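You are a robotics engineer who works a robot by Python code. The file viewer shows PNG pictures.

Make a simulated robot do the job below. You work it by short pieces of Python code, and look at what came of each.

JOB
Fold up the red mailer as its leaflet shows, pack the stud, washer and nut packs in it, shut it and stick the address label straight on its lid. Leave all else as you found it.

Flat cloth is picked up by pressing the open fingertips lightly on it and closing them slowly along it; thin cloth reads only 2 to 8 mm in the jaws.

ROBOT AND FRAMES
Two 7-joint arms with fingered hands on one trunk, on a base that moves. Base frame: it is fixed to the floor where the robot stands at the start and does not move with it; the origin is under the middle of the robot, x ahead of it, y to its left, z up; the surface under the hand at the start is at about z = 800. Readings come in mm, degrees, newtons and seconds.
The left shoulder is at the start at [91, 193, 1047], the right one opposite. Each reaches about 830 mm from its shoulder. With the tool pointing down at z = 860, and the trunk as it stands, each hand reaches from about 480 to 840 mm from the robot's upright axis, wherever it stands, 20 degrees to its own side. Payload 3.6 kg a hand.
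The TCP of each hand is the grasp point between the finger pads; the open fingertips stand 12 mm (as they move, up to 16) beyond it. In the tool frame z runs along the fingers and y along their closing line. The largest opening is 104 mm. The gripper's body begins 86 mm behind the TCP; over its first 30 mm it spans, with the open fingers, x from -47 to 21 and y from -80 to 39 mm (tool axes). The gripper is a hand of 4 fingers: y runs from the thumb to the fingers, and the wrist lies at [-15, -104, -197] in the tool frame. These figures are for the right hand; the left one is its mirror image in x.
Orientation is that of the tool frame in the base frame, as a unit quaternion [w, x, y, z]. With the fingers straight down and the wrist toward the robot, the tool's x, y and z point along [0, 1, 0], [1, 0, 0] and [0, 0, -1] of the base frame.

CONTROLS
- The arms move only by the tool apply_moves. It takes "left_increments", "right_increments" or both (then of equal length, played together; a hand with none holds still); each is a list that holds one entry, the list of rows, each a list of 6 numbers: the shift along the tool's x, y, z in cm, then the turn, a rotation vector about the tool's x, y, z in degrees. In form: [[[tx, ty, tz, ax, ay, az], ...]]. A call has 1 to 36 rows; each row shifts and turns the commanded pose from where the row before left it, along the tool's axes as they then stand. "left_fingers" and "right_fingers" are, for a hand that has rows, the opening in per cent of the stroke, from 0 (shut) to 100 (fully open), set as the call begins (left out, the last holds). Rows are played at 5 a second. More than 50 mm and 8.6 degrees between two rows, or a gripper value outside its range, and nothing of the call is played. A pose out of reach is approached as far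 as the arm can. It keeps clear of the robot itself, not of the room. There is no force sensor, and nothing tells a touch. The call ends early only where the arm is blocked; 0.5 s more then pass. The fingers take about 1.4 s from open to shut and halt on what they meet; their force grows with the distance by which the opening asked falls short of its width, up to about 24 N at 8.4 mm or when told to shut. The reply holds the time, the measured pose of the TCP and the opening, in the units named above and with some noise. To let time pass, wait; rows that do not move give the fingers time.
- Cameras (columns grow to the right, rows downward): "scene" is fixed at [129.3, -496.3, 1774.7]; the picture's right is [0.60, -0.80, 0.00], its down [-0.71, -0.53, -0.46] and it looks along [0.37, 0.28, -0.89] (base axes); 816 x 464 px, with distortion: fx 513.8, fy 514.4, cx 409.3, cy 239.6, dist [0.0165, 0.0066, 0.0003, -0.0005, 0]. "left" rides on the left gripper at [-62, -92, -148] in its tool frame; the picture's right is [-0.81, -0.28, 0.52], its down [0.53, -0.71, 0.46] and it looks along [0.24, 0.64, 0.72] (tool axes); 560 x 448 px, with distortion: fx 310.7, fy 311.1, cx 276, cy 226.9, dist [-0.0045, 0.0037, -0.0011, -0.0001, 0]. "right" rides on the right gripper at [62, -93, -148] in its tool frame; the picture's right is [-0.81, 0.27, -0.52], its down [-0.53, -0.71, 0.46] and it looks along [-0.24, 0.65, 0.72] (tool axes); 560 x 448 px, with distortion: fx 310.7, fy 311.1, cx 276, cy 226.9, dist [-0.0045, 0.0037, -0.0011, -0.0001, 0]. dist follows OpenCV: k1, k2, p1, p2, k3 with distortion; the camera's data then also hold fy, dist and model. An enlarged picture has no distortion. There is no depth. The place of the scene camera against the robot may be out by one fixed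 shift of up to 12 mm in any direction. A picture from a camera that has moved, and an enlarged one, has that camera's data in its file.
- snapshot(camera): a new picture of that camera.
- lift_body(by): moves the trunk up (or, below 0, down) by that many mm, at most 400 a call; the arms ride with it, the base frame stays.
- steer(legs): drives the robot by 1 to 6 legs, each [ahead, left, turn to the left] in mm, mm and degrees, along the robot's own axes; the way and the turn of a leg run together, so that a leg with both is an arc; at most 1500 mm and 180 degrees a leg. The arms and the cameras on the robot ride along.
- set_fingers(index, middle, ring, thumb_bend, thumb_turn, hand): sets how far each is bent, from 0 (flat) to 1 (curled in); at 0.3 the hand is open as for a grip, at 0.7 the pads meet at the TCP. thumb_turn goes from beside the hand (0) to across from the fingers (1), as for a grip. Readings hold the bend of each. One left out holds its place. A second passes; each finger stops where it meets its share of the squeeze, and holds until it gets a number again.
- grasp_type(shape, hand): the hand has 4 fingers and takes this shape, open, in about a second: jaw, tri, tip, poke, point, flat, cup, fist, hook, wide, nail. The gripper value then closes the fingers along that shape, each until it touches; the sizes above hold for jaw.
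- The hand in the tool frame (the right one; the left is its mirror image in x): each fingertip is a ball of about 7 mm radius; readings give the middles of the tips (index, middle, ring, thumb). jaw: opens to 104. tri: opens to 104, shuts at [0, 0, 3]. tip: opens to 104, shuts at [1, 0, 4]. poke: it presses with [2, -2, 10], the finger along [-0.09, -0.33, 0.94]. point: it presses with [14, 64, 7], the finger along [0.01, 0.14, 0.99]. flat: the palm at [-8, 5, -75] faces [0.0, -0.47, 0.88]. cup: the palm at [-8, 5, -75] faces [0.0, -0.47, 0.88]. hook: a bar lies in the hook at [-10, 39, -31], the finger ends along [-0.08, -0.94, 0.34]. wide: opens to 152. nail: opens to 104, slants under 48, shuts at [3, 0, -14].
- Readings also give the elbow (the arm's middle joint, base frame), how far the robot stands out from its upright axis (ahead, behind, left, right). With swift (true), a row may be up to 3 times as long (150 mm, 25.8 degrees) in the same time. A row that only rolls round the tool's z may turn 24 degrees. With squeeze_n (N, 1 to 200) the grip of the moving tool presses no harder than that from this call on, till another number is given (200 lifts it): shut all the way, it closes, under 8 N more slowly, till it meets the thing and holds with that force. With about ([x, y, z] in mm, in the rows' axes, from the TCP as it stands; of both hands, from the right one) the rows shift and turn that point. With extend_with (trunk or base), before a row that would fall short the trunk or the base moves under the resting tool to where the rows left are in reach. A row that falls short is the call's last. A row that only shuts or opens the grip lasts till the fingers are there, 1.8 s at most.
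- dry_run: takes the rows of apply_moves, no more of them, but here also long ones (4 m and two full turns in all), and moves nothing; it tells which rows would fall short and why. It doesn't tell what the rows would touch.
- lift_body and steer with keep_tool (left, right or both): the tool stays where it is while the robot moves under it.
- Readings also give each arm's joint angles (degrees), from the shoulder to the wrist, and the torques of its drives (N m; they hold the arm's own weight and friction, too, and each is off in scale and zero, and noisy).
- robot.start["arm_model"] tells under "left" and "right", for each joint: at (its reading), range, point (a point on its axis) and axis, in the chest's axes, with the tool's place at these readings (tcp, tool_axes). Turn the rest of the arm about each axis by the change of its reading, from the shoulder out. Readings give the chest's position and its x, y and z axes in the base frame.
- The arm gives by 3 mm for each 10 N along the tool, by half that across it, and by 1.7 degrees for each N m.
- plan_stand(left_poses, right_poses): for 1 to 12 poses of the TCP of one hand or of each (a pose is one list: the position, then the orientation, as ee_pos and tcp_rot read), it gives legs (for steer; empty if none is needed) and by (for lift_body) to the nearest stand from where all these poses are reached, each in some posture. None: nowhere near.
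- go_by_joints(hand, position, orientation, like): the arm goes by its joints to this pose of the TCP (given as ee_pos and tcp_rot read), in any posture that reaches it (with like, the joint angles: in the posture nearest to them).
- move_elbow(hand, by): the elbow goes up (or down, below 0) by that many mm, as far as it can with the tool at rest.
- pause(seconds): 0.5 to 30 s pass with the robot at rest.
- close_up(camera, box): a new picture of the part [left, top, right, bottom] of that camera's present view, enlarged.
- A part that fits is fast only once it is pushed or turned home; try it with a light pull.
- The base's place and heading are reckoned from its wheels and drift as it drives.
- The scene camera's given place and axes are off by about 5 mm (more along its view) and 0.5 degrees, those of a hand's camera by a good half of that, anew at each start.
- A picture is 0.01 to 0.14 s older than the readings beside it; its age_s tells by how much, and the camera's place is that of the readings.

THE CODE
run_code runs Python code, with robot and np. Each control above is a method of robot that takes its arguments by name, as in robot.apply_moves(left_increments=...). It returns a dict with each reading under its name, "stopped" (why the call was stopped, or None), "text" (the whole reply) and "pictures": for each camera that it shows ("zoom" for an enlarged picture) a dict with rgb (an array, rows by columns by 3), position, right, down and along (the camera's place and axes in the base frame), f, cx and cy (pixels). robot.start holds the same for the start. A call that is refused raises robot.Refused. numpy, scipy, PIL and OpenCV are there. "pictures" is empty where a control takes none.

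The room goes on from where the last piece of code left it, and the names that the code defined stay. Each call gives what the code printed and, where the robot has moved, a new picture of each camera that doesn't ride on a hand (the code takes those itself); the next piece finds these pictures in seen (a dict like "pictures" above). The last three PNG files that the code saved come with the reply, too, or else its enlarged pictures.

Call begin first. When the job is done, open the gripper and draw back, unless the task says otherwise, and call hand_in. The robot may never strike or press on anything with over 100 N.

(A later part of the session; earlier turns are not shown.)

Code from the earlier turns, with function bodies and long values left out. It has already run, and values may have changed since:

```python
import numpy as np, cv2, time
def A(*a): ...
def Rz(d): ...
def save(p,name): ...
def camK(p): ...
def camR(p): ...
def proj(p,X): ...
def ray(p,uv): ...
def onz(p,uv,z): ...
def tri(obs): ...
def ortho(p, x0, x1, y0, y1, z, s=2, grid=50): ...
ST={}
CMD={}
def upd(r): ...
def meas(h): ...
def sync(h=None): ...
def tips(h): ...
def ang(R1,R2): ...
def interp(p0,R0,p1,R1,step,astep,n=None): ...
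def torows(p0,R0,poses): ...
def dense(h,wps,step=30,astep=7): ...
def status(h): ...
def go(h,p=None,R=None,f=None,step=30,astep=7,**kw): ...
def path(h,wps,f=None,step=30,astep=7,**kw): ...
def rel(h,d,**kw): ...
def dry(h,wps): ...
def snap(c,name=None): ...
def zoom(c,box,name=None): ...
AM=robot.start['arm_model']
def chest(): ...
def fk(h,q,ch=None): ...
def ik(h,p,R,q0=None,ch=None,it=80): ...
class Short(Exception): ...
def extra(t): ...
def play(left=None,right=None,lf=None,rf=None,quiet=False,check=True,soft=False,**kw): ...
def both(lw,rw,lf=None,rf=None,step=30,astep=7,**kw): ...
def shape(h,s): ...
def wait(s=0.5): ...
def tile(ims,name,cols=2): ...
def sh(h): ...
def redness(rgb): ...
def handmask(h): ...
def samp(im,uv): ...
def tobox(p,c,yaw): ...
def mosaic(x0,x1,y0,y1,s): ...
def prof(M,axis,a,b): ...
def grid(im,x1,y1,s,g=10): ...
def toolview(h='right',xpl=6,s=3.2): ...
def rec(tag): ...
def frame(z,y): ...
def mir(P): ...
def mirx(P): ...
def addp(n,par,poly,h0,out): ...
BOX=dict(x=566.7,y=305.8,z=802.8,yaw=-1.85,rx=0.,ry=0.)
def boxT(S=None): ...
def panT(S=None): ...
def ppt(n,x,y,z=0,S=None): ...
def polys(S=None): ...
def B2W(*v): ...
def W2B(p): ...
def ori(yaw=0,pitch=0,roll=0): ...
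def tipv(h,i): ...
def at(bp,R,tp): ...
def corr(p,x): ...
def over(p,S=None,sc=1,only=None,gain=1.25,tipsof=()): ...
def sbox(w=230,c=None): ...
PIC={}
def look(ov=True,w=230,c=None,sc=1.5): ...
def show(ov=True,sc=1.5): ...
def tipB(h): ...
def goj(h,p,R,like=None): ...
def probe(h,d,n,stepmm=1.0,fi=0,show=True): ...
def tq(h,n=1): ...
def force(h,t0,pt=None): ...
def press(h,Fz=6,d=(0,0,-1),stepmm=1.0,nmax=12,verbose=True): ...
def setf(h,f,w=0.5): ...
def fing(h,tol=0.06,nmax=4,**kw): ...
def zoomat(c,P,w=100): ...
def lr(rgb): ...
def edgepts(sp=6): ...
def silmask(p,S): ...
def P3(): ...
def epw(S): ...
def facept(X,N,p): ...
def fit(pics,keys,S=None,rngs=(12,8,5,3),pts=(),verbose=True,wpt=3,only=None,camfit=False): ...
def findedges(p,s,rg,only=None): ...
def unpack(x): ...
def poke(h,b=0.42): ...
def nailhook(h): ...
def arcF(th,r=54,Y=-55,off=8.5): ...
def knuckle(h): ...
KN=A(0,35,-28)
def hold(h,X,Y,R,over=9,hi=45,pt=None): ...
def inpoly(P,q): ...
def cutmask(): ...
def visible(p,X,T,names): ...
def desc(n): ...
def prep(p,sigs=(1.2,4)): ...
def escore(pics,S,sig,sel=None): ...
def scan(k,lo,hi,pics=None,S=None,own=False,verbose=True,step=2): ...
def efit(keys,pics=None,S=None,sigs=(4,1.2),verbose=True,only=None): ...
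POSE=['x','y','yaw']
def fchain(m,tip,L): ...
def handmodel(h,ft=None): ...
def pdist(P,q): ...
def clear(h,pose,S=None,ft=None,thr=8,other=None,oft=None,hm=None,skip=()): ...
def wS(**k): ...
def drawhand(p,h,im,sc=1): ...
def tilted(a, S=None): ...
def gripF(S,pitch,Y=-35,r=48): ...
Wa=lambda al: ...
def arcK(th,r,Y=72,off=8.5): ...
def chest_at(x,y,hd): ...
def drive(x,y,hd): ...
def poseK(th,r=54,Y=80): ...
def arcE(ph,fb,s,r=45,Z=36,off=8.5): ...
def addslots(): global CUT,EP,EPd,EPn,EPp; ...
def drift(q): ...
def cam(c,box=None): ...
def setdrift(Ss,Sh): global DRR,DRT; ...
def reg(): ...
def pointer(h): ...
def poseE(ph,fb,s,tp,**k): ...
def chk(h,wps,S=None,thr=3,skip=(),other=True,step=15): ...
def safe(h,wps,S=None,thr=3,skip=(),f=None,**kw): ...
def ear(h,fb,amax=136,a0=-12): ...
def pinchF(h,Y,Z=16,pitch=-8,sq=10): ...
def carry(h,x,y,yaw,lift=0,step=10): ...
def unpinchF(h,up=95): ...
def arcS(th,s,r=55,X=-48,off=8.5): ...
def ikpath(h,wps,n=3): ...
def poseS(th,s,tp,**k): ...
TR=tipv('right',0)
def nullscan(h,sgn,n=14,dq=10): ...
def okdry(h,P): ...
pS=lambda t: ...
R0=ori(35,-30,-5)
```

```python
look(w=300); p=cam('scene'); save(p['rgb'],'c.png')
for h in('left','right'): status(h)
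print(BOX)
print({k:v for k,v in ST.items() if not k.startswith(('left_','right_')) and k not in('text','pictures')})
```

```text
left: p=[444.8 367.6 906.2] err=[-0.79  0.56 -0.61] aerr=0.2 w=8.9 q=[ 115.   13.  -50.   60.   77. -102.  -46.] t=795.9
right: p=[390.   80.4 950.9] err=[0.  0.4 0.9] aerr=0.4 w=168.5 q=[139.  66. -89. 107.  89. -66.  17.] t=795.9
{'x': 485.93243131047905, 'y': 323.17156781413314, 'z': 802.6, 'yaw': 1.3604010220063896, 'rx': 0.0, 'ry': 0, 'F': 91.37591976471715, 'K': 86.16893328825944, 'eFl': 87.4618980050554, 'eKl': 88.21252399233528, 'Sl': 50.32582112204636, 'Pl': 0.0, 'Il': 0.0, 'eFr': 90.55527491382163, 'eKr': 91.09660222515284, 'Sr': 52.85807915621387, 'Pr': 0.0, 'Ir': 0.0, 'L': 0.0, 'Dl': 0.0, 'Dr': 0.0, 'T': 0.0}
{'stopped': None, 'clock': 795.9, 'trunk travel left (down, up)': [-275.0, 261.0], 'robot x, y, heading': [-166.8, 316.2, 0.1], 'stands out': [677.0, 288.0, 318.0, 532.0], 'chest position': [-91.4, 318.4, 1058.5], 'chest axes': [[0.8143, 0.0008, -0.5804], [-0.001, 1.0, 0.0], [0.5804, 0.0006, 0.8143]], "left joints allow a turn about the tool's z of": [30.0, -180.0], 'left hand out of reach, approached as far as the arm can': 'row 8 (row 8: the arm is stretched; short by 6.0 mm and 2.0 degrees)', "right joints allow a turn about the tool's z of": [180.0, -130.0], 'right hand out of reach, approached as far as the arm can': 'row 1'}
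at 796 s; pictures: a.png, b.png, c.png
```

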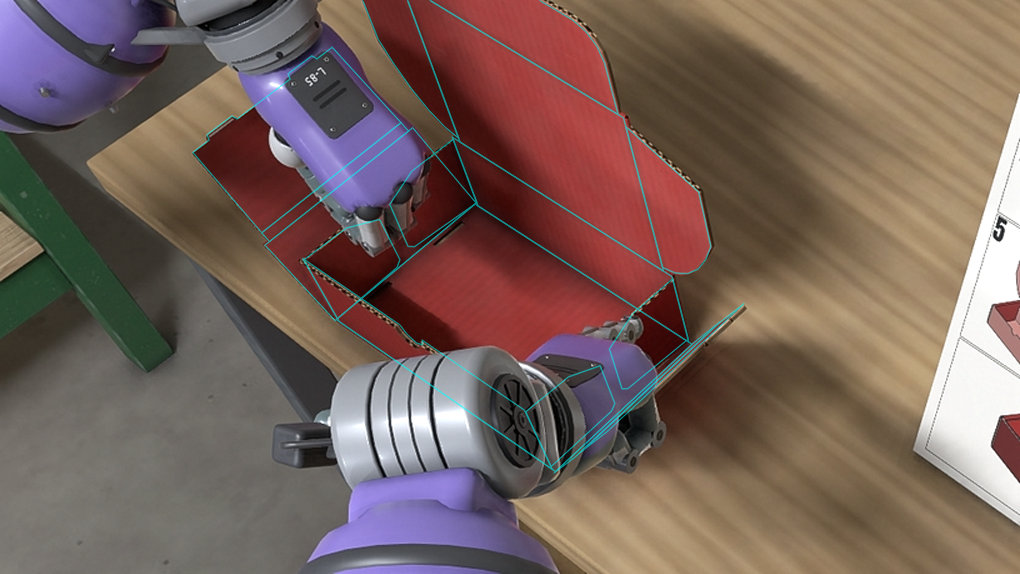

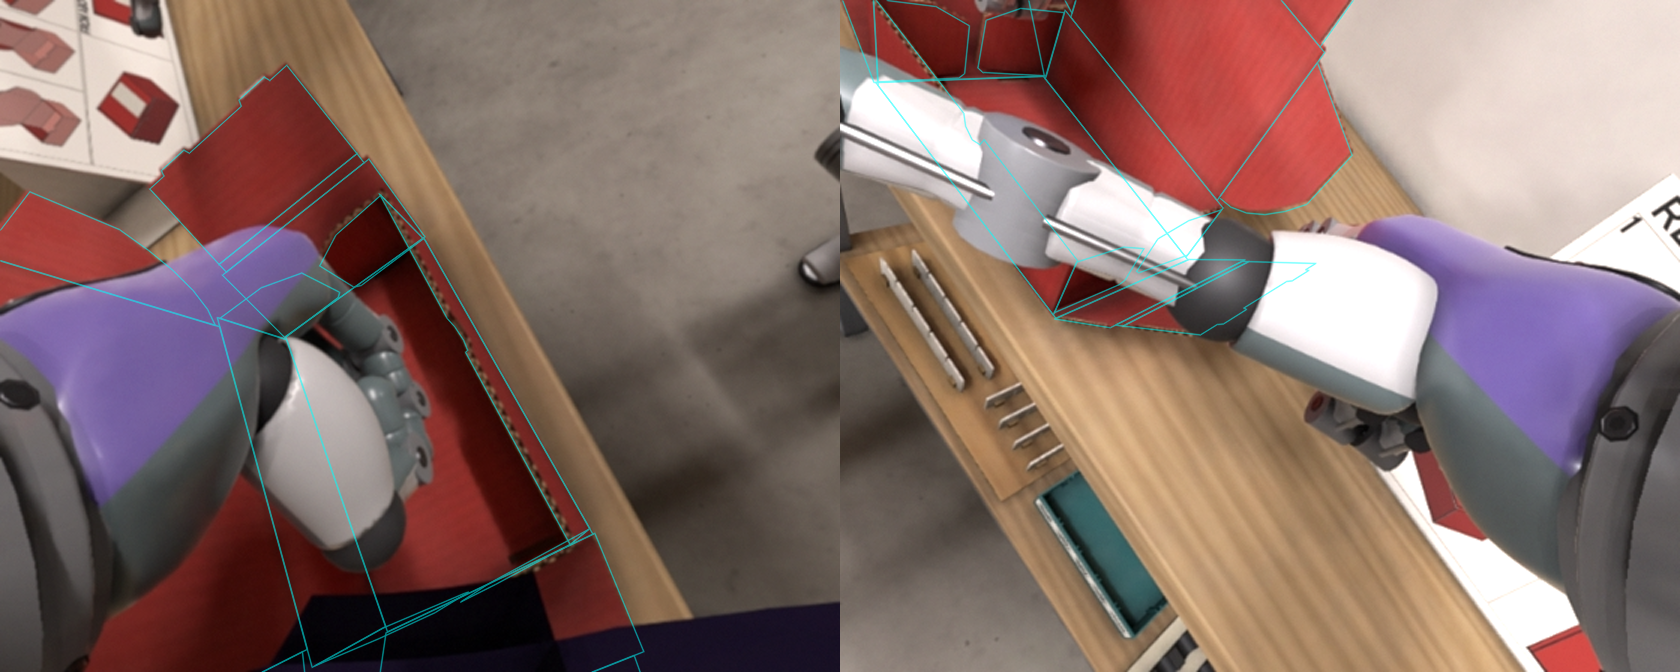

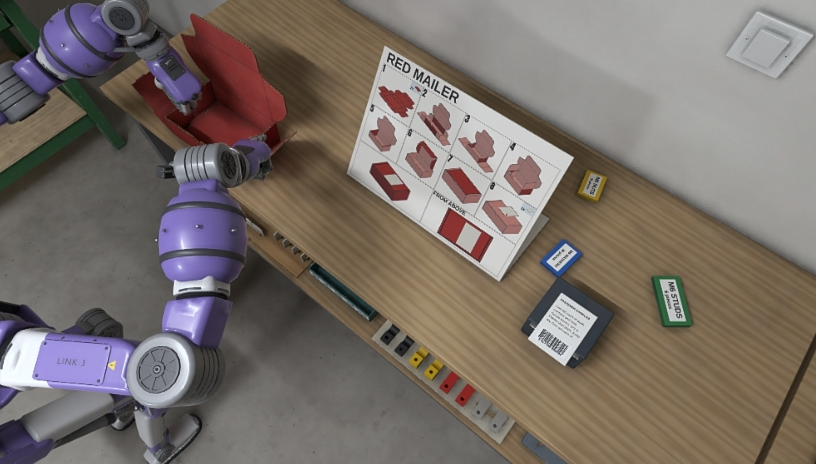

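```python
print(A(AM['left']['range']).tolist(), A(AM['right']['range']).tolist())
def yf(f): return np.interp(f,[0,16,30,45,60,100],[7.5,16,22,31,38,59])
def fI(psi,r=45,off=8.5):
    # finger centre (Y,Z) for inner wall psi below horizontal, P and I sharing the bend
    Pn=min((psi+90)/2,90); hg=A(107.7-7.2*np.sin(np.radians(Pn)),64.7+7.2*np.cos(np.radians(Pn)))
    c,sn=np.cos(np.radians(psi)),np.sin(np.radians(psi)); return hg+r*A(-c,-sn)+off*A(-sn,c)
def fS(th,r=117,off=8.5):
    c,sn=np.cos(np.radians(th)),np.sin(np.radians(th)); return A(107.7+r*c+off*sn,r*sn-off*c)
def rollpose(s,yz,pitch,f,Xc=-4):
    R=ori(-90*s,pitch); return at([Xc,s*yz[0],yz[1]],R,[11*s,yf(f),4])
def jawtips(h,f):
    s=1 if h=='left' else -1; y=yf(f)
    return A([-6*s,y,3.5],[11*s,y,4],[28*s,y+1,0],[0,-y-1,2.5])
def rollstate(s,S=90,psi=-90):
    n='l' if s>0 else 'r'; Pn=min((psi+90)/2,90); return wS(**{'S'+n:S,'P'+n:Pn,'I'+n:psi+90-Pn})
SEQ=[(fS(52,off=30),-58,55,dict(S=52)),(fS(52),-58,55,dict(S=52)),(fS(70),-54,55,dict(S=70)),(fS(90),-50,55,dict()),(fI(-60),-46,55,dict(psi=-60)),(fI(-35),-40,55,dict(psi=-35)),(fI(-10),-35,55,dict(psi=-10)),
 (fI(21),-24,50,dict(psi=21)),(fI(45),-10,38,dict(psi=45)),(fI(70),0,24,dict(psi=70)),(fI(90),10,9,dict(psi=90))]
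HOLD={'right':at([-15,-15,8.7],ori(40,5),KN),'left':at([-15,15,8.7],ori(-40,5),KN)}
kft={'left':A(ST['left_fingertips'])}; kft['right']=kft['left']*A(-1,1,1)
for yz,pt,f,st in SEQ:
    P=rollpose(1,yz,pt,f); ft=jawtips('left',f)
    print(yz.round(),pt,f,'thumb',W2B(P[0]+P[1]@ft[3]).round(),clear('left',P,rollstate(1,**st),ft=ft,thr=5,other=HOLD['right'],oft=kft['right']))
for yw in (20,40,60,80):
  for pt in (0,15):
    print(yw,pt,clear('right',at([-15,-15,8.7],ori(yw,pt),KN),ft=kft['right'],thr=12,skip=('B','table')))
```

```text
[[-66.0, 170.0], [-23.0, 147.0], [-147.0, 147.0], [2.0, 144.0], [-164.0, 164.0], [-115.0, 115.0], [-172.0, 172.0]] [[-66.0, 170.0], [-23.0, 147.0], [-147.0, 147.0], [2.0, 144.0], [-164.0, 164.0], [-115.0, 115.0], [-172.0, 172.0]]
[203.  74.] -58 55 thumb [-15. 243.  13.] {'table:wrist': 3.9}
[186.  87.] -58 55 thumb [-15. 226.  26.] {'Il:index3': -2.8, 'Il:index2': -3.8, 'Il:middle3': -7.4, 'Il:ring2': -7.0, 'Il:middle2': -8.4, 'Il:ring3': -6.0}
[156. 107.] -54 55 thumb [-15. 199.  49.] {'Il:index3': 0.4, 'Il:index2': -0.1, 'Il:middle3': -3.7, 'Il:ring2': -2.4, 'Il:middle2': -4.7, 'Il:ring3': -1.4}
[116. 117.] -50 55 thumb [-15. 164.  63.] {'Il:index3': 0.5, 'Il:index2': 4.0, 'Il:middle3': 0.1, 'Il:ring2': 2.8, 'Il:middle2': -0.3, 'Il:ring3': 2.5}
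[ 91. 115.] -46 55 thumb [-15. 142.  64.] {'Il:middle3': 0.1, 'Il:ring3': 3.8, 'Il:index3': 0.6}
[ 72. 104.] -40 55 thumb [-15. 129.  59.] {'Il:middle3': 0.2, 'Il:ring3': 4.2, 'Il:index3': 0.7}
[60. 86.] -35 55 thumb [-15. 120.  46.] {'eFl:thumb2': 4.5, 'Sl:thumb2': 3.7, 'Il:middle3': 0.2, 'Il:ring3': 4.2, 'Il:index3': 0.6}
[57. 61.] -24 50 thumb [-15. 119.  34.] {'eFl:thumb2': 3.3, 'Sl:thumb2': 2.5, 'Il:middle3': 0.2, 'Il:ring3': 3.7, 'Il:index3': 0.5}
[63. 42.] -10 38 thumb [-15. 117.  34.] {'eFl:thumb2': 1.4, 'Sl:thumb2': 0.6, 'Il:middle3': 0.2, 'Il:ring3': 3.3, 'Il:index3': 0.5}
[77. 27.] 0 24 thumb [-15. 117.  28.] {'eFl:thumb2': 1.2, 'Sl:thumb2': 0.5, 'Il:middle3': 0.2, 'Il:ring3': 2.5, 'Il:index3': 0.3}
[92. 20.] 10 9 thumb [-15. 117.  26.] {'eFl:thumb2': 1.0, 'eFl:thumb1': 4.9, 'Sl:thumb2': 0.3, 'Sl:thumb1': 4.0, 'Il:middle3': 0.1, 'Il:ring3': 1.8, 'Il:index3': 0.2}
20 0 {'F:palm': 1.8, 'F:index3': -4.4, 'F:index2': 8.4, 'F:middle3': 6.4, 'F:thumb0': -6.4, 'F:thumb2': -8.4, 'F:thumb1': -10.4, 'F:ring2': 5.8, 'F:middle2': 5.8, 'F:ring3': 6.8}
20 15 {'F:index3': -5.4, 'F:index2': 7.0, 'F:middle3': 11.3, 'F:thumb0': -12.3, 'F:thumb2': -7.4, 'F:thumb1': -9.7, 'F:ring2': 11.8, 'F:middle2': 10.3}
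40 0 {'F:palm': 5.6, 'F:thumb0': -15.1, 'F:thumb2': -1.4, 'F:thumb1': -9.6, 'F:index3': 2.8}
40 15 {'F:index2': 11.8, 'F:thumb0': -16.6, 'F:thumb2': -0.6, 'F:thumb1': -10.0, 'F:index3': 1.9}
60 0 {'F:thumb0': -8.6, 'F:thumb2': 11.0, 'F:thumb1': -3.8}
60 15 {'F:thumb0': -3.9, 'F:thumb2': 11.3, 'F:thumb1': -0.2}
80 0 {'eFr:thumb0': 2.0, 'eFr:thumb1': 5.9}
80 15 {}
at 796 s; pictures: none, as the robot has not moved
```

```python
hmK={h:handmodel(h,kft[h]) for h in kft}
for yw in (30,45,60,75,90):
  for pt in (-15,0,15):
    best=max(((min(list(clear('right',at([X,Y,8.7],ori(yw,pt),KN),hm=hmK['right'],thr=30,skip=('B','table')).values())+[30]),X,Y) for X in(-15,-5,5,15,25,35) for Y in(-25,-10,5)))
    print(yw,pt,best)
def iktrack(h,poses,ch,q0=None):
    q=A(ST[h+'_joint angles']) if q0 is None else q0; out=[]
    for p,R in poses:
        q,e,ea=ik(h,p,R,q0=q,ch=ch); out.append((q.copy(),e,ea))
    return out
for st in [(-166,316,0),(-100,330,0),(-80,400,0),(-80,450,-10),(-60,480,-20),(-100,400,0)]:
    ch=chest_at(*st); o=iktrack('left',[rollpose(1,yz,pt,f) for yz,pt,f,_ in SEQ],ch)
    print(st,'L err',[int(x[1]+x[2]) for x in o],o[0][0].round(),o[3][0].round(),o[-1][0].round())
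    for yw in(45,70):
        o=iktrack('right',[at([5,-10,8.7],ori(yw,0),KN)],ch); print('    R',yw,int(o[0][1]+o[0][2]),o[0][0].round())
```

```text
30 -15 (-9.5, 15, 5)
30 0 (9.4, 35, 5)
30 15 (6.6, 25, 5)
45 -15 (-2.7, 35, 5)
45 0 (12.0, 25, 5)
45 15 (11.6, 15, 5)
60 -15 (-12.7, -15, 5)
60 0 (15.8, 15, 5)
60 15 (16.1, 5, 5)
75 -15 (-27.5, 35, 5)
75 0 (21.1, 5, 5)
75 15 (20.4, -5, 5)
90 -15 (-28.8, -5, 5)
90 0 (16.4, -15, 5)
90 15 (18.4, -15, 5)
(-166, 316, 0) L err [32, 22, 1, 0, 0, 0, 0, 0, 0, 0, 0] [  96.   27.   -8.   22.  114. -110.  -94.] [  96.   21.   -8.   37.  105. -101.  -82.] [104.  16. -40.  57.  71. -98. -60.]
    R 45 0 [122.  30. -97.  82.  83. -44.   9.]
    R 70 0 [118.  25. -89.  63. 109. -55. -41.]
(-100, 330, 0) L err [0, 0, 0, 0, 0, 0, 0, 0, 0, 0, 0] [  80.   33.  -12.   48.  128. -102.  -87.] [ 79.  32. -16.  71. 122. -86. -71.] [101.  28. -50.  82.  83. -93. -43.]
    R 45 0 [123.  40. -98. 102.  72. -46.  23.]
    R 70 0 [119.  37. -93.  87. 102. -49. -28.]
(-80, 400, 0) L err [0, 0, 0, 0, 0, 0, 0, 0, 0, 0, 0] [ 69.  30. -11.  69. 126. -90. -80.] [ 74.  28. -18.  84. 117. -77. -65.] [102.  22. -54.  86.  80. -90. -34.]
    R 45 0 [122.  52. -98. 108.  76. -44.  15.]
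    R 70 0 [119.  48. -92.  93. 105. -51. -35.]
(-80, 450, -10) L err [0, 0, 0, 0, 0, 0, 0, 0, 0, 0, 0] [ 56.  37.  -2.  82. 129. -81. -78.] [ 65.  37. -13.  95. 118. -68. -62.] [100.  30. -53.  93.  79. -89. -26.]
    R 45 0 [121.  43. -96.  99.  86. -44.   0.]
    R 70 0 [118.  37. -90.  81. 111. -56. -46.]
(-60, 480, -20) L err [0, 0, 0, 0, 0, 0, 0, 0, 0, 0, 0] [ 36.  43.  12.  96. 134. -73. -78.] [ 48.  48.  -2. 108. 123. -58. -61.] [ 95.  43. -49. 105.  80. -87. -17.]
    R 45 0 [121.  33. -95.  93.  90. -45.  -8.]
    R 70 0 [118.  26. -89.  75. 112. -60. -52.]
(-100, 400, 0) L err [0, 0, 0, 0, 0, 0, 0, 0, 0, 0, 0] [ 74.  28. -12.  61. 125. -92. -82.] [ 78.  26. -19.  77. 117. -79. -67.] [103.  20. -54.  79.  80. -90. -38.]
    R 45 0 [122.  50. -97. 103.  79. -44.  11.]
    R 70 0 [119.  46. -92.  87. 107. -52. -38.]
at 796 s; pictures: none, as the robot has not moved
```

```python
safe('left',[(CMD['left'][0]+A(0,0,60),None),(A(380,400,1020),ori(-85,0))],thr=3)
safe('right',[(A(390,100,1020),ori(50,0))],thr=3)
drive(-90,390,0)
knuckle('right'); shape('left','jaw'); wait(1.5); setf('left',55,1.0); print(ST['left_fingertips'],ST['left_grip_width'])
for h in('left','right'): status(h)
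look(w=300)
```

```text
left: p=[ 378.7  401.9 1020.2] err=[-1.3  1.9  0.2] aerr=0.4 w=8.9 q=[120.  31. -47.  83. 100. -97. -29.] t=797.5
right: p=[ 388.3  101.4 1019.7] err=[-1.7  1.4 -0.3] aerr=0.3 w=168.5 q=[144.  58. -84.  92. 111. -75. -15.] t=798.6
drive None [] [-92.7, 391.1, 0.4] [617.0, 289.0, 412.0, 510.0]
right [[6.3, 0.7, 2.5], [-9.4, -7.0, -57.6], [-25.0, -9.2, -63.4], [6.2, -2.9, -41.1]] [0.72, 1.0, 1.0, 1.0, 1.0]
[[-6.3, 35.5, 3.8], [11.1, 36.4, 3.4], [27.2, 36.2, 1.5], [-0.2, -36.2, 3.5]] 57.1
left: p=[ 457.3  476.5 1019.6] err=[0.  0.  0.2] aerr=0.0 w=57.1 q=[121.  31. -47.  83. 100. -98. -28.] t=810.8
right: p=[ 466.3  176.  1018.5] err=[-0.1  0.   0.2] aerr=0.1 w=11.6 q=[144.  58. -84.  92. 110. -75. -15.] t=810.8
at 811 s; pictures: scene, a.png, b.png
```

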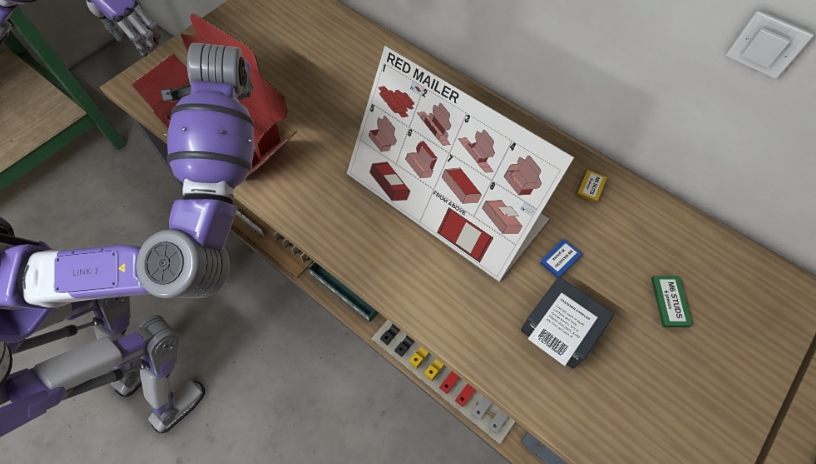

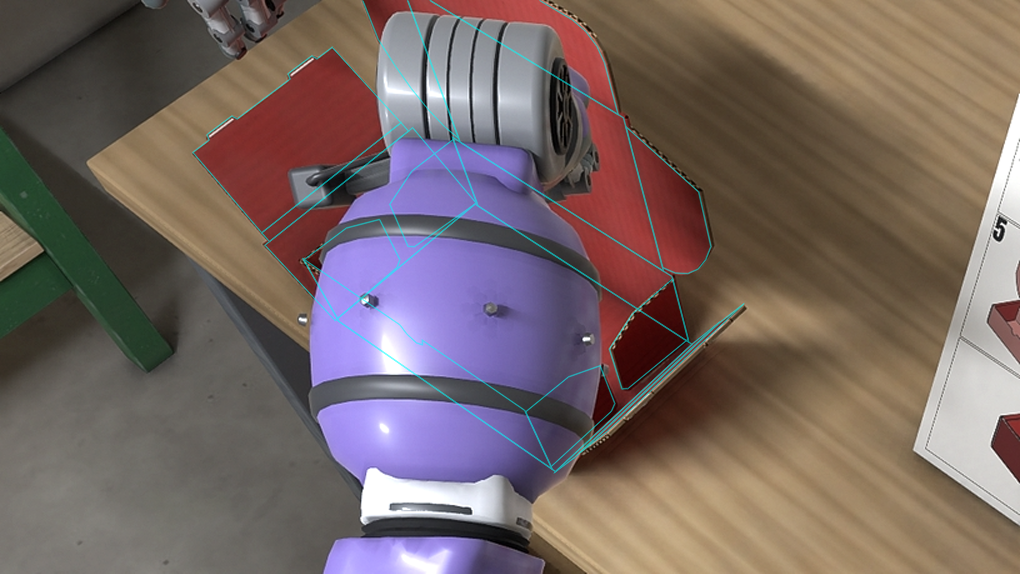

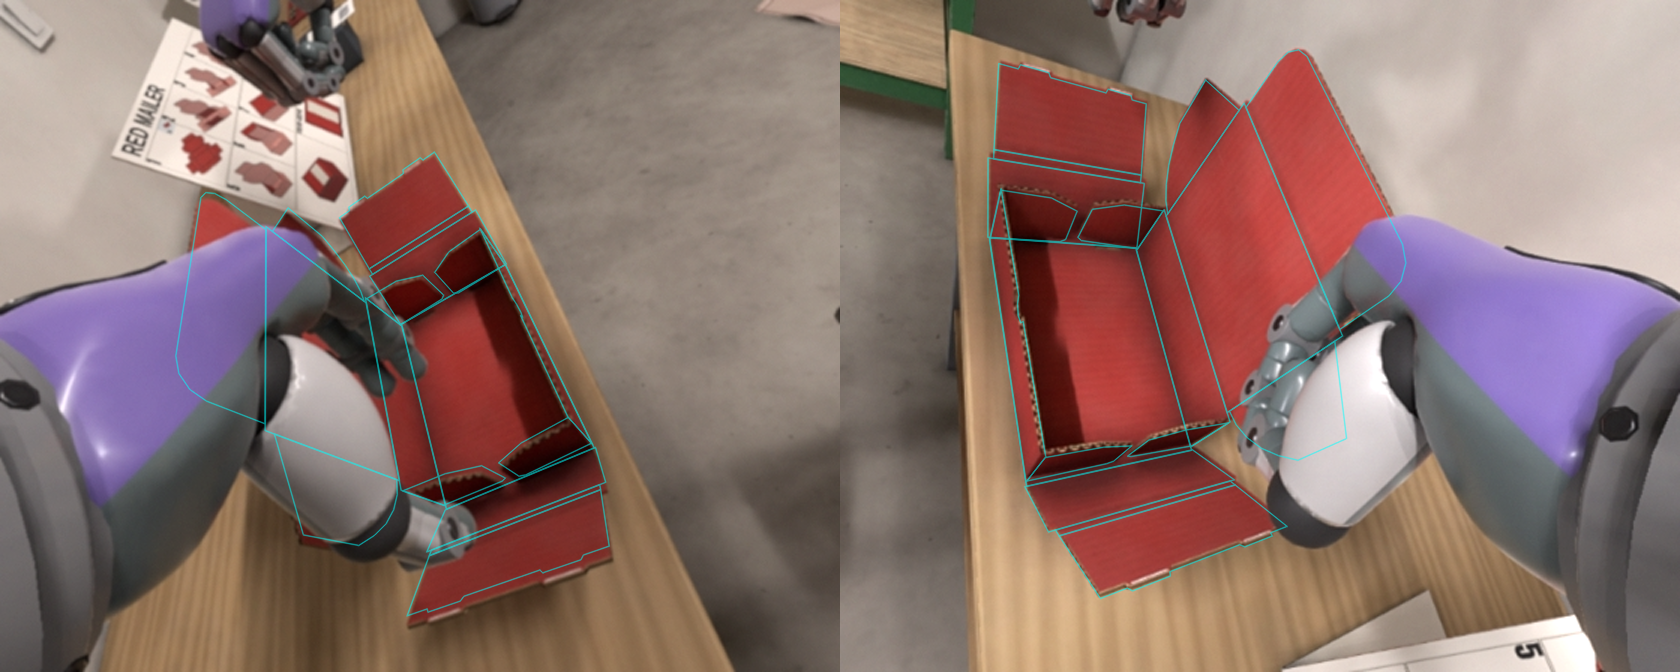

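```python
print(kft['left'])
fing('right',index=1.0); print(ST['right_fingertips'],ST['right_bend'])
reg()
BOX.update(efit(POSE+['F','K','Sl','Sr'],pics=[PIC['l'],PIC['r']]))
BOX.update(efit(['eFl','eKl','eFr','eKr','Pl','Il'],pics=[PIC['l'],PIC['r']]))
```

```text
[[ -4.4 -13.9 -18.7]
 [ 10.4  -6.8 -58. ]
 [ 25.  -10.1 -62.6]
 [ -6.2  -2.8 -41.1]]
[[3.5, -13.7, -18.0], [-9.4, -7.0, -57.6], [-25.0, -9.2, -63.4], [6.2, -2.9, -41.1]] [0.81, 1.0, 1.0, 1.0, 1.0]
efit {'x': 485.7, 'y': 322.6, 'yaw': 1.4} score 98
efit {'x': 487.4, 'y': 326.7, 'yaw': 1.2} score 239
drift at box [-2.69  7.42 -0.  ] 0.2798639755194907
efit {'x': 487.1, 'y': 326.7, 'yaw': 1.2, 'F': 91.6, 'K': 85.7, 'Sl': 50.1, 'Sr': 52.6} score 249
efit {'eFl': 89.3, 'eKl': 88.6, 'eFr': 90.7, 'eKr': 91.5, 'Pl': -0.7, 'Il': 0.7} score 250
at 812 s; pictures: scene
```

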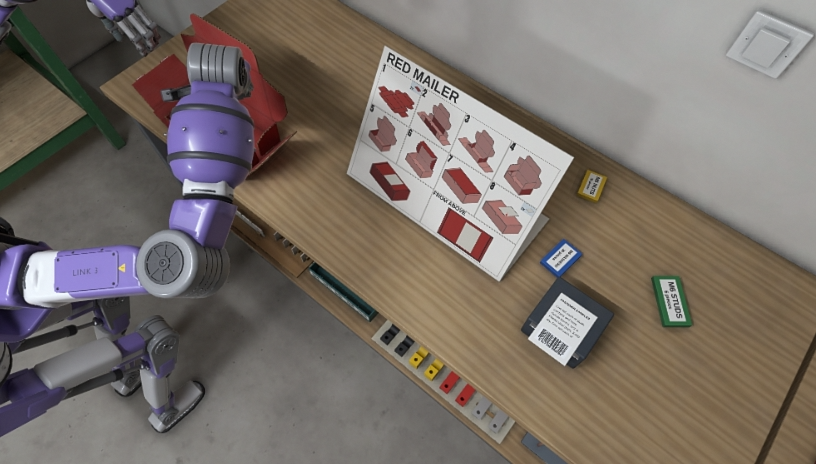

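```python
Rh=ori(68,8)
print(chk('right',[at([3,-2,150],Rh,KN),at([3,-2,8.7],Rh,KN)],skip=('B','table'),thr=8))
hold('right',3,-2,Rh,over=8,hi=150)
R=ori(-90,-10); ti=tipv('left',0)
W=[at([-45,70,130],R,ti),at([-45,70,54],R,ti)]
print(chk('left',W+[at([-68,70,54],R,ti)],thr=5))
```

```text
{}
hold right [-3.  -1.  19.7] [ 4.04 -0.64 13.19]
chk left 15 {'Sl:thumb2': (-7.4, 12), 'Pl:thumb2': (-3.3, 12), 'Il:thumb2': (-0.5, 12), 'Sl:thumb1': (1.2, 12), 'Pl:thumb1': (-1.6, 12), 'Il:thumb1': (-1.7, 12), 'F:index2': (-4.4, 14), 'F:index3': (-5.3, 14)}
{'Sl:thumb2': (-7.4, 12), 'Pl:thumb2': (-3.3, 12), 'Il:thumb2': (-0.5, 12), 'Sl:thumb1': (1.2, 12), 'Pl:thumb1': (-1.6, 12), 'Il:thumb1': (-1.7, 12), 'F:index2': (-4.4, 14), 'F:index3': (-5.3, 14)}
at 816 s; pictures: scene
```

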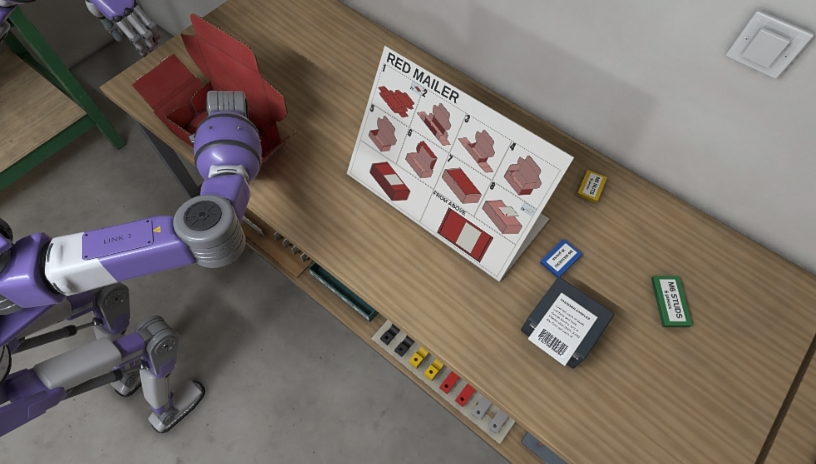

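```python
setf('left',5,1.0)
R=ori(-90,-10); ti=tipv('left',0)
W=[at([-45,72,140],R,ti),at([-45,72,54],R,ti)]
safe('left',W,thr=3)
go('left',*at([-66,72,54],R,ti),step=4); print(tipB('left')[0])
PIC['l']=cam('left'); print(scan('F',70,95,pics=[PIC['l']])['F'])
path('left',[at([-45,72,54],R,ti),at([-40,90,150],R,ti)],step=12)
look(w=300)
BOX.update(efit(POSE+['F','K'],pics=[PIC['l'],PIC['r']])); show()
```

```text
chk left 13 {'eFl:thumb2': (-1.9, 12), 'eFl:thumb1': (-0.4, 12)}
Traceback (most recent call last):
  File "code102", line 4, in <module>
    safe('left',W,thr=3)
    ~~~~^^^^^^^^^^^^^^^^
  File "code75", line 10, in safe
    if chk(h,wps,S,thr,skip): raise Short('clearance')
                              ^^^^^^^^^^^^^^^^^^^^^^^^
Short: clearance
at 819 s; pictures: scene
```

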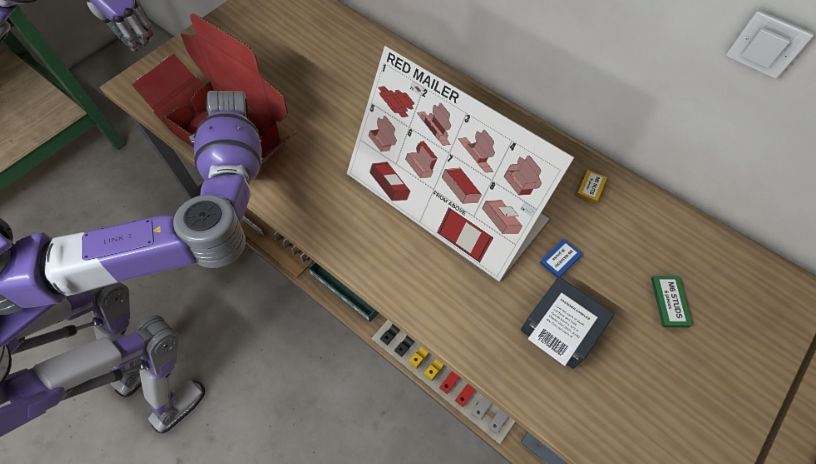

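```python
W=[at([-45,62,140],R,ti),at([-45,62,54],R,ti)]
safe('left',W,thr=3)
go('left',*at([-66,62,54],R,ti),step=4); print(tipB('left')[0])
PIC['l']=cam('left'); print(scan('F',70,95,pics=[PIC['l']])['F'])
path('left',[at([-45,62,54],R,ti),at([-40,70,150],R,ti)],step=12)
look(w=300)
BOX.update(efit(POSE+['F','K'],pics=[PIC['l'],PIC['r']])); show()
```

```text
left: p=[447.2 398.3 858.9] err=[1.07 0.69 0.16] aerr=0.3 w=5.7 q=[ 98.  29. -50.  92.  94. -77. -37.] t=820.9
left: p=[424.3 397.9 859.4] err=[-0.84  0.74  0.66] aerr=0.3 w=5.7 q=[ 96.  31. -50.  98.  93. -76. -34.] t=822.3
[-66.77  62.73  54.66]
scan F 84.0 score 21 median 18
84.0
left: p=[449.9 405.9 957. ] err=[-1.06  0.19  2.26] aerr=0.3 w=5.7 q=[108.  27. -46.  88.  98. -85. -32.] t=825.0
efit {'x': 488.9, 'y': 326.2, 'yaw': 1.5, 'F': 85.2, 'K': 87.4} score 98
at 825 s; pictures: scene, a.png, b.png
```

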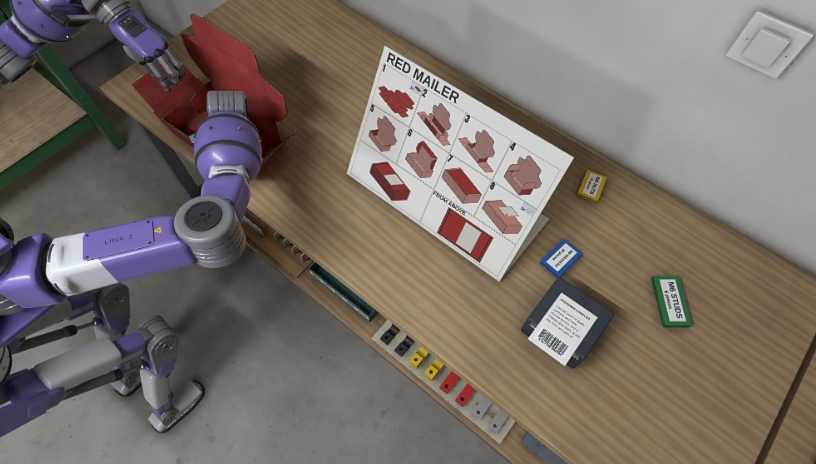

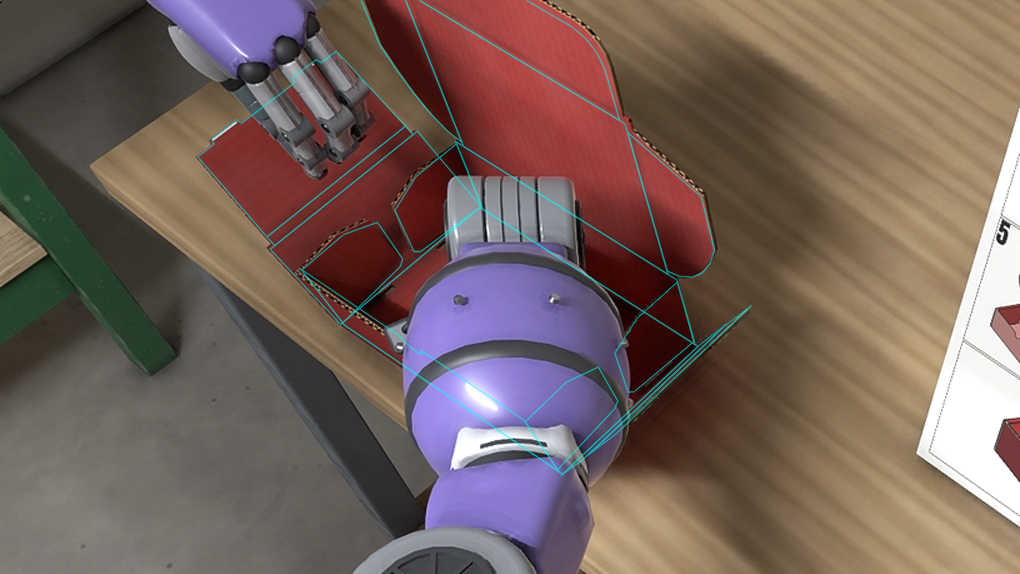

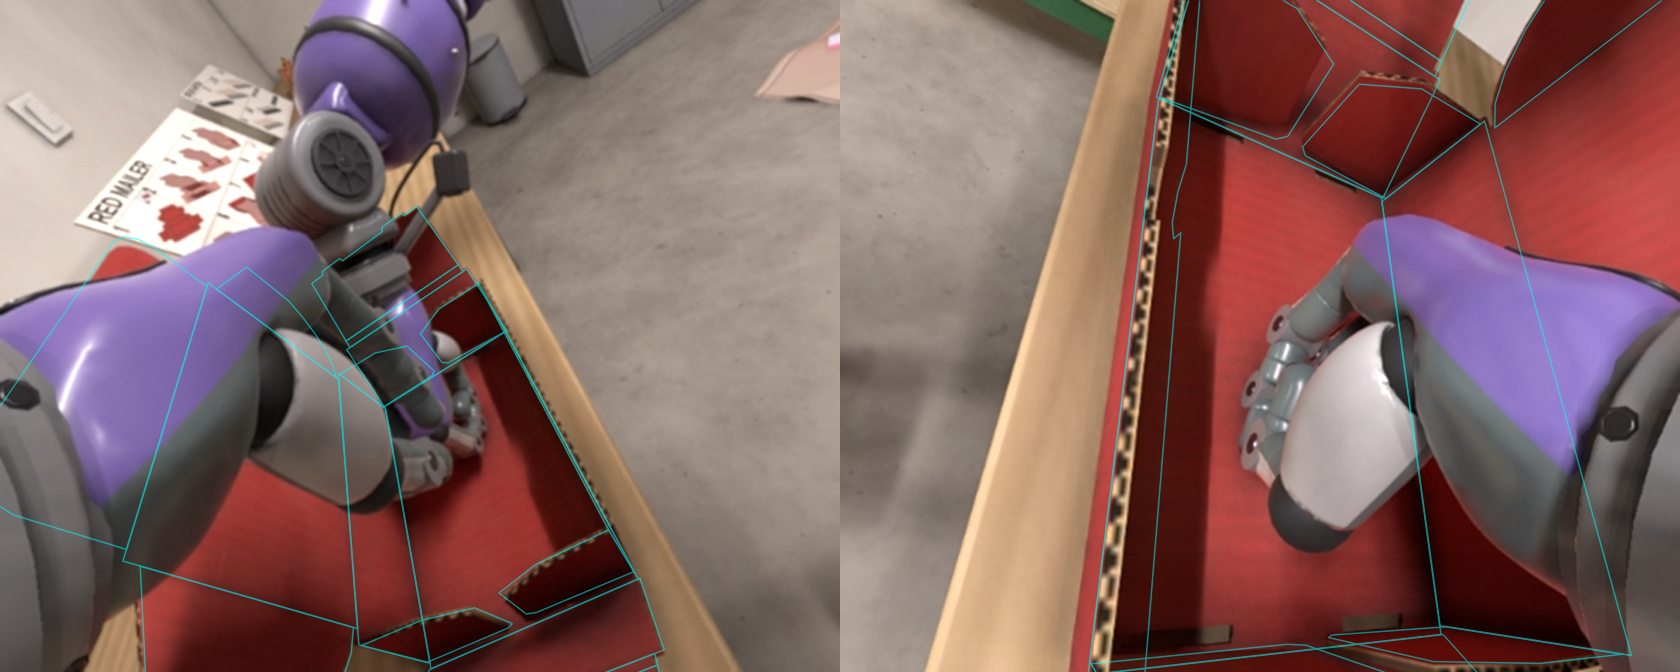

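```python
BOX.update(x=487.1,y=326.7,yaw=1.2,K=85.7)
for p in P3(): scan('F',70,100,pics=[p])
BOX.update(scan('F',70,100)); BOX.update(efit(POSE+['F','K'])); show()
```

```text
scan F 84.5 score 15 median 11
scan F 86.5 score 31 median 10
scan F 82.5 score 24 median 6
scan F 82.5 score 43 median 31
efit {'x': 488.2, 'y': 326.6, 'yaw': 1.5, 'F': 85.2, 'K': 86.4} score 206
at 825 s; pictures: a.png, b.png
```

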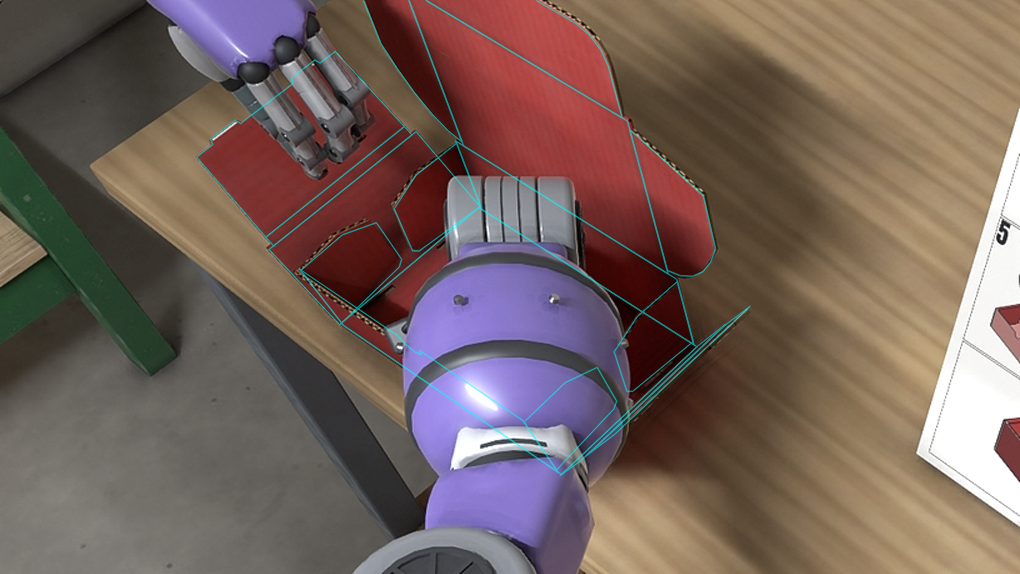

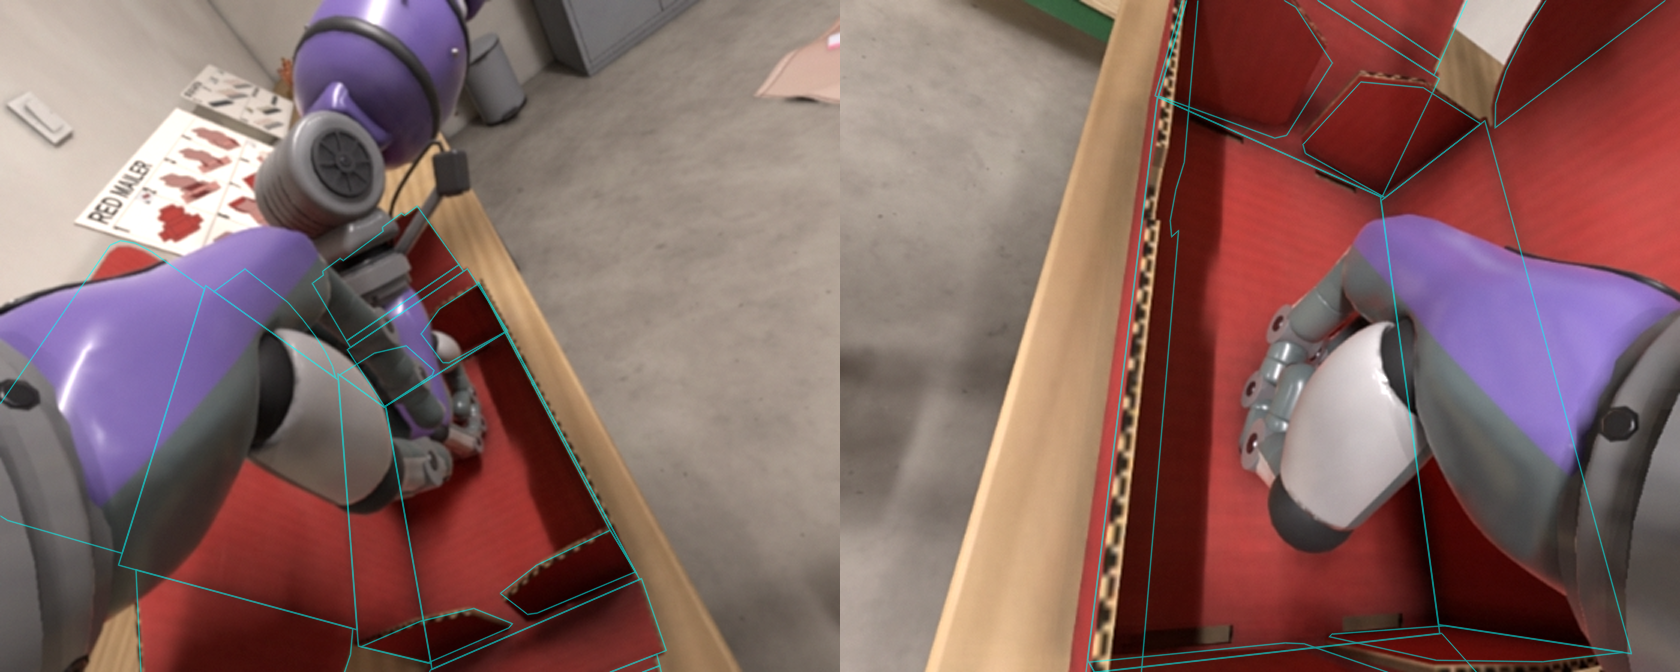

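```python
BOX.update(x=487.7,y=326.6,yaw=1.35,F=84)
setf('left',55,1.0)
W=[rollpose(1,(150,200),-25,55),rollpose(1,(240,150),-45,55),rollpose(1,(240,85),-53,55),rollpose(1,fS(50,127,22),-55,55)]
print(okdry('left',dense('left',W+[rollpose(1,yz,pt,f) for yz,pt,f,_ in SEQ[2:]])))
safe('left',W,thr=2,skip=[('table','wrist')])
path('left',[rollpose(1,fS(th,r),pt,55) for th,r,pt in((52,127,-55),(61,125,-54),(70,122,-53),(80,119,-51),(89,117,-50))],step=10)
BOX['Sl']=89; print(tipB('left').round(1),ST['left_fingertips'])
look(w=300)
```

```text
every row is in reach
left: p=[468.1 555.8 858.8] err=[ 0.81 -0.3  -0.02] aerr=0.3 w=55.8 q=[ 75.  35. -18.  66. 130. -89. -81.] t=830.1
left: p=[468.6 470.8 895.9] err=[-0.71  0.36  1.22] aerr=0.4 w=57.1 q=[ 78.  32. -23.  80. 123. -76. -69.] t=832.7
[[-22.1 119.7 118.2]
 [ -4.8 119.2 117. ]
 [ 12.5 121.3 120.6]
 [-15.3 166.1  63.2]] [[-6.2, 35.1, 3.2], [11.0, 34.4, 4.4], [28.4, 35.8, 0.5], [0.2, -36.9, 2.7]]
at 833 s; pictures: scene, a.png, b.png
```

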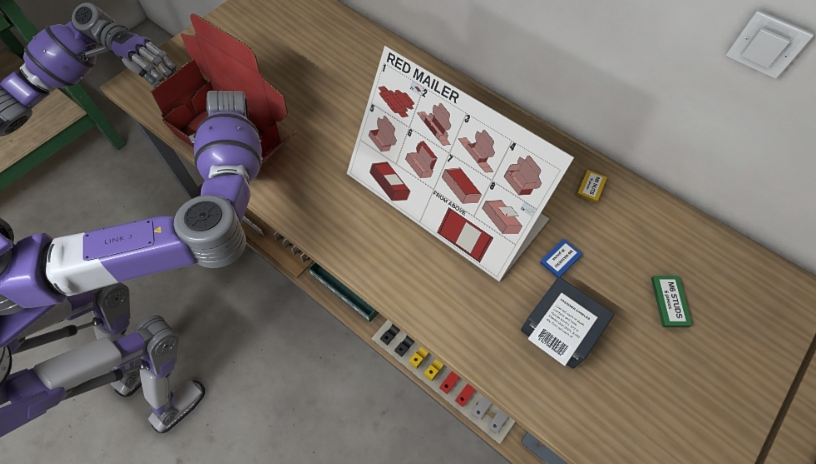

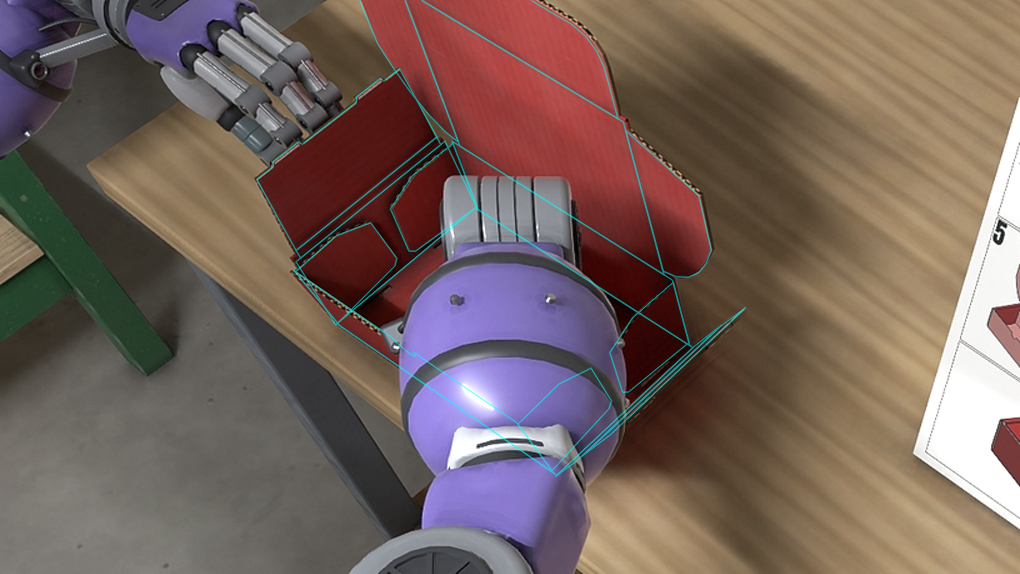

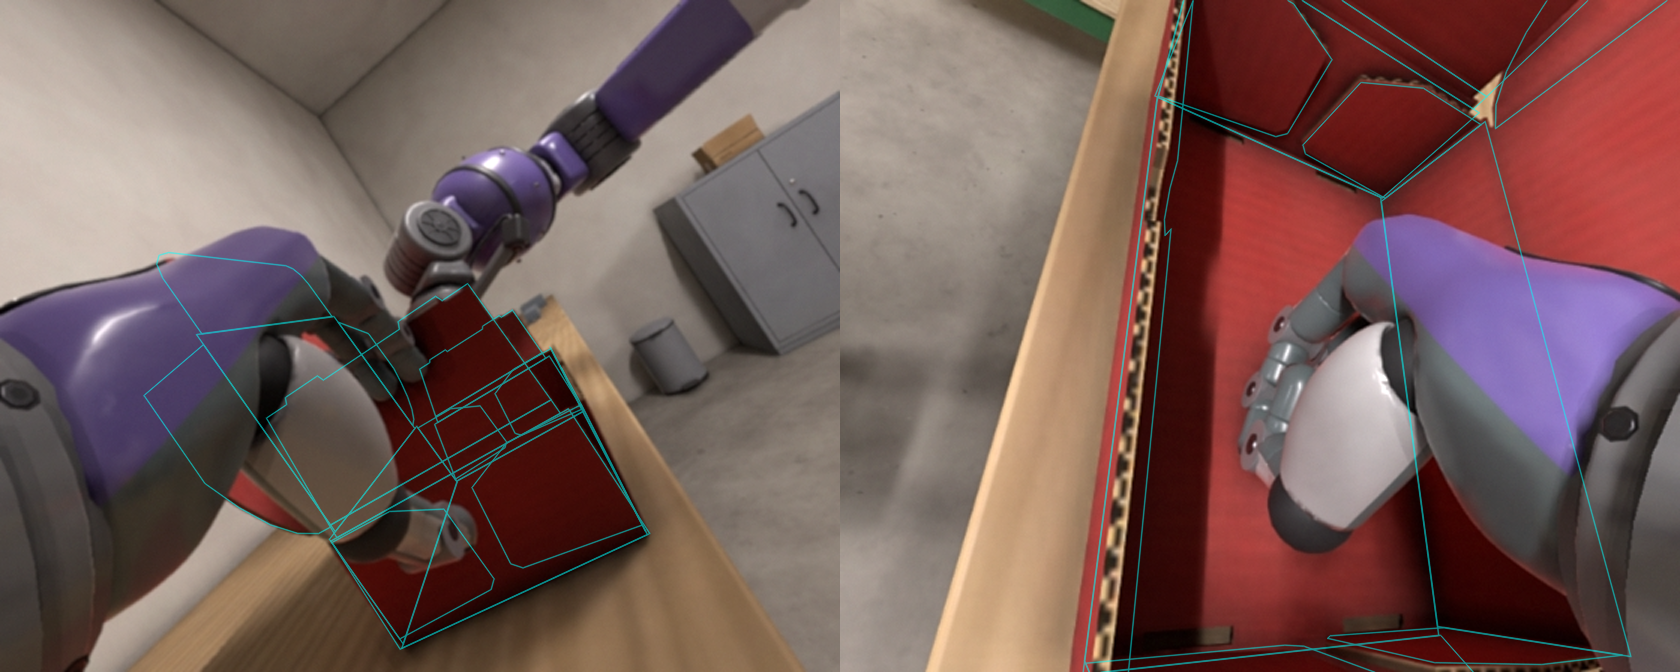

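```python
def rollto(s,psis,f,r=45,step=8):
    h='left' if s>0 else 'right'
    path(h,[rollpose(s,fI(p,r),np.interp(p,[-90,-60,-35,-10,21,45,70,90],[-50,-46,-40,-35,-24,-10,0,10]),f) for p in psis],f=f,step=step,astep=4)
    BOX.update(rollstate(s,90,psis[-1])); print(tipB(h).round(1).tolist(),ST[h+'_fingertips'])
rollto(1,[-85,-75,-60,-45,-30],55)
look(w=300)
```

```text
left: p=[471.  425.9 886. ] err=[0.64 0.07 1.94] aerr=0.3 w=58.2 q=[ 84.  30. -32.  84. 114. -71. -60.] t=835.0
[[-20.9, 68.7, 103.9], [-3.4, 70.2, 101.8], [13.9, 71.6, 105.7], [-14.1, 126.5, 58.0]] [[-6.4, 37.0, 3.7], [11.0, 34.4, 4.4], [28.4, 35.8, 0.5], [0.2, -36.9, 2.7]]
at 835 s; pictures: scene, a.png, b.png
```

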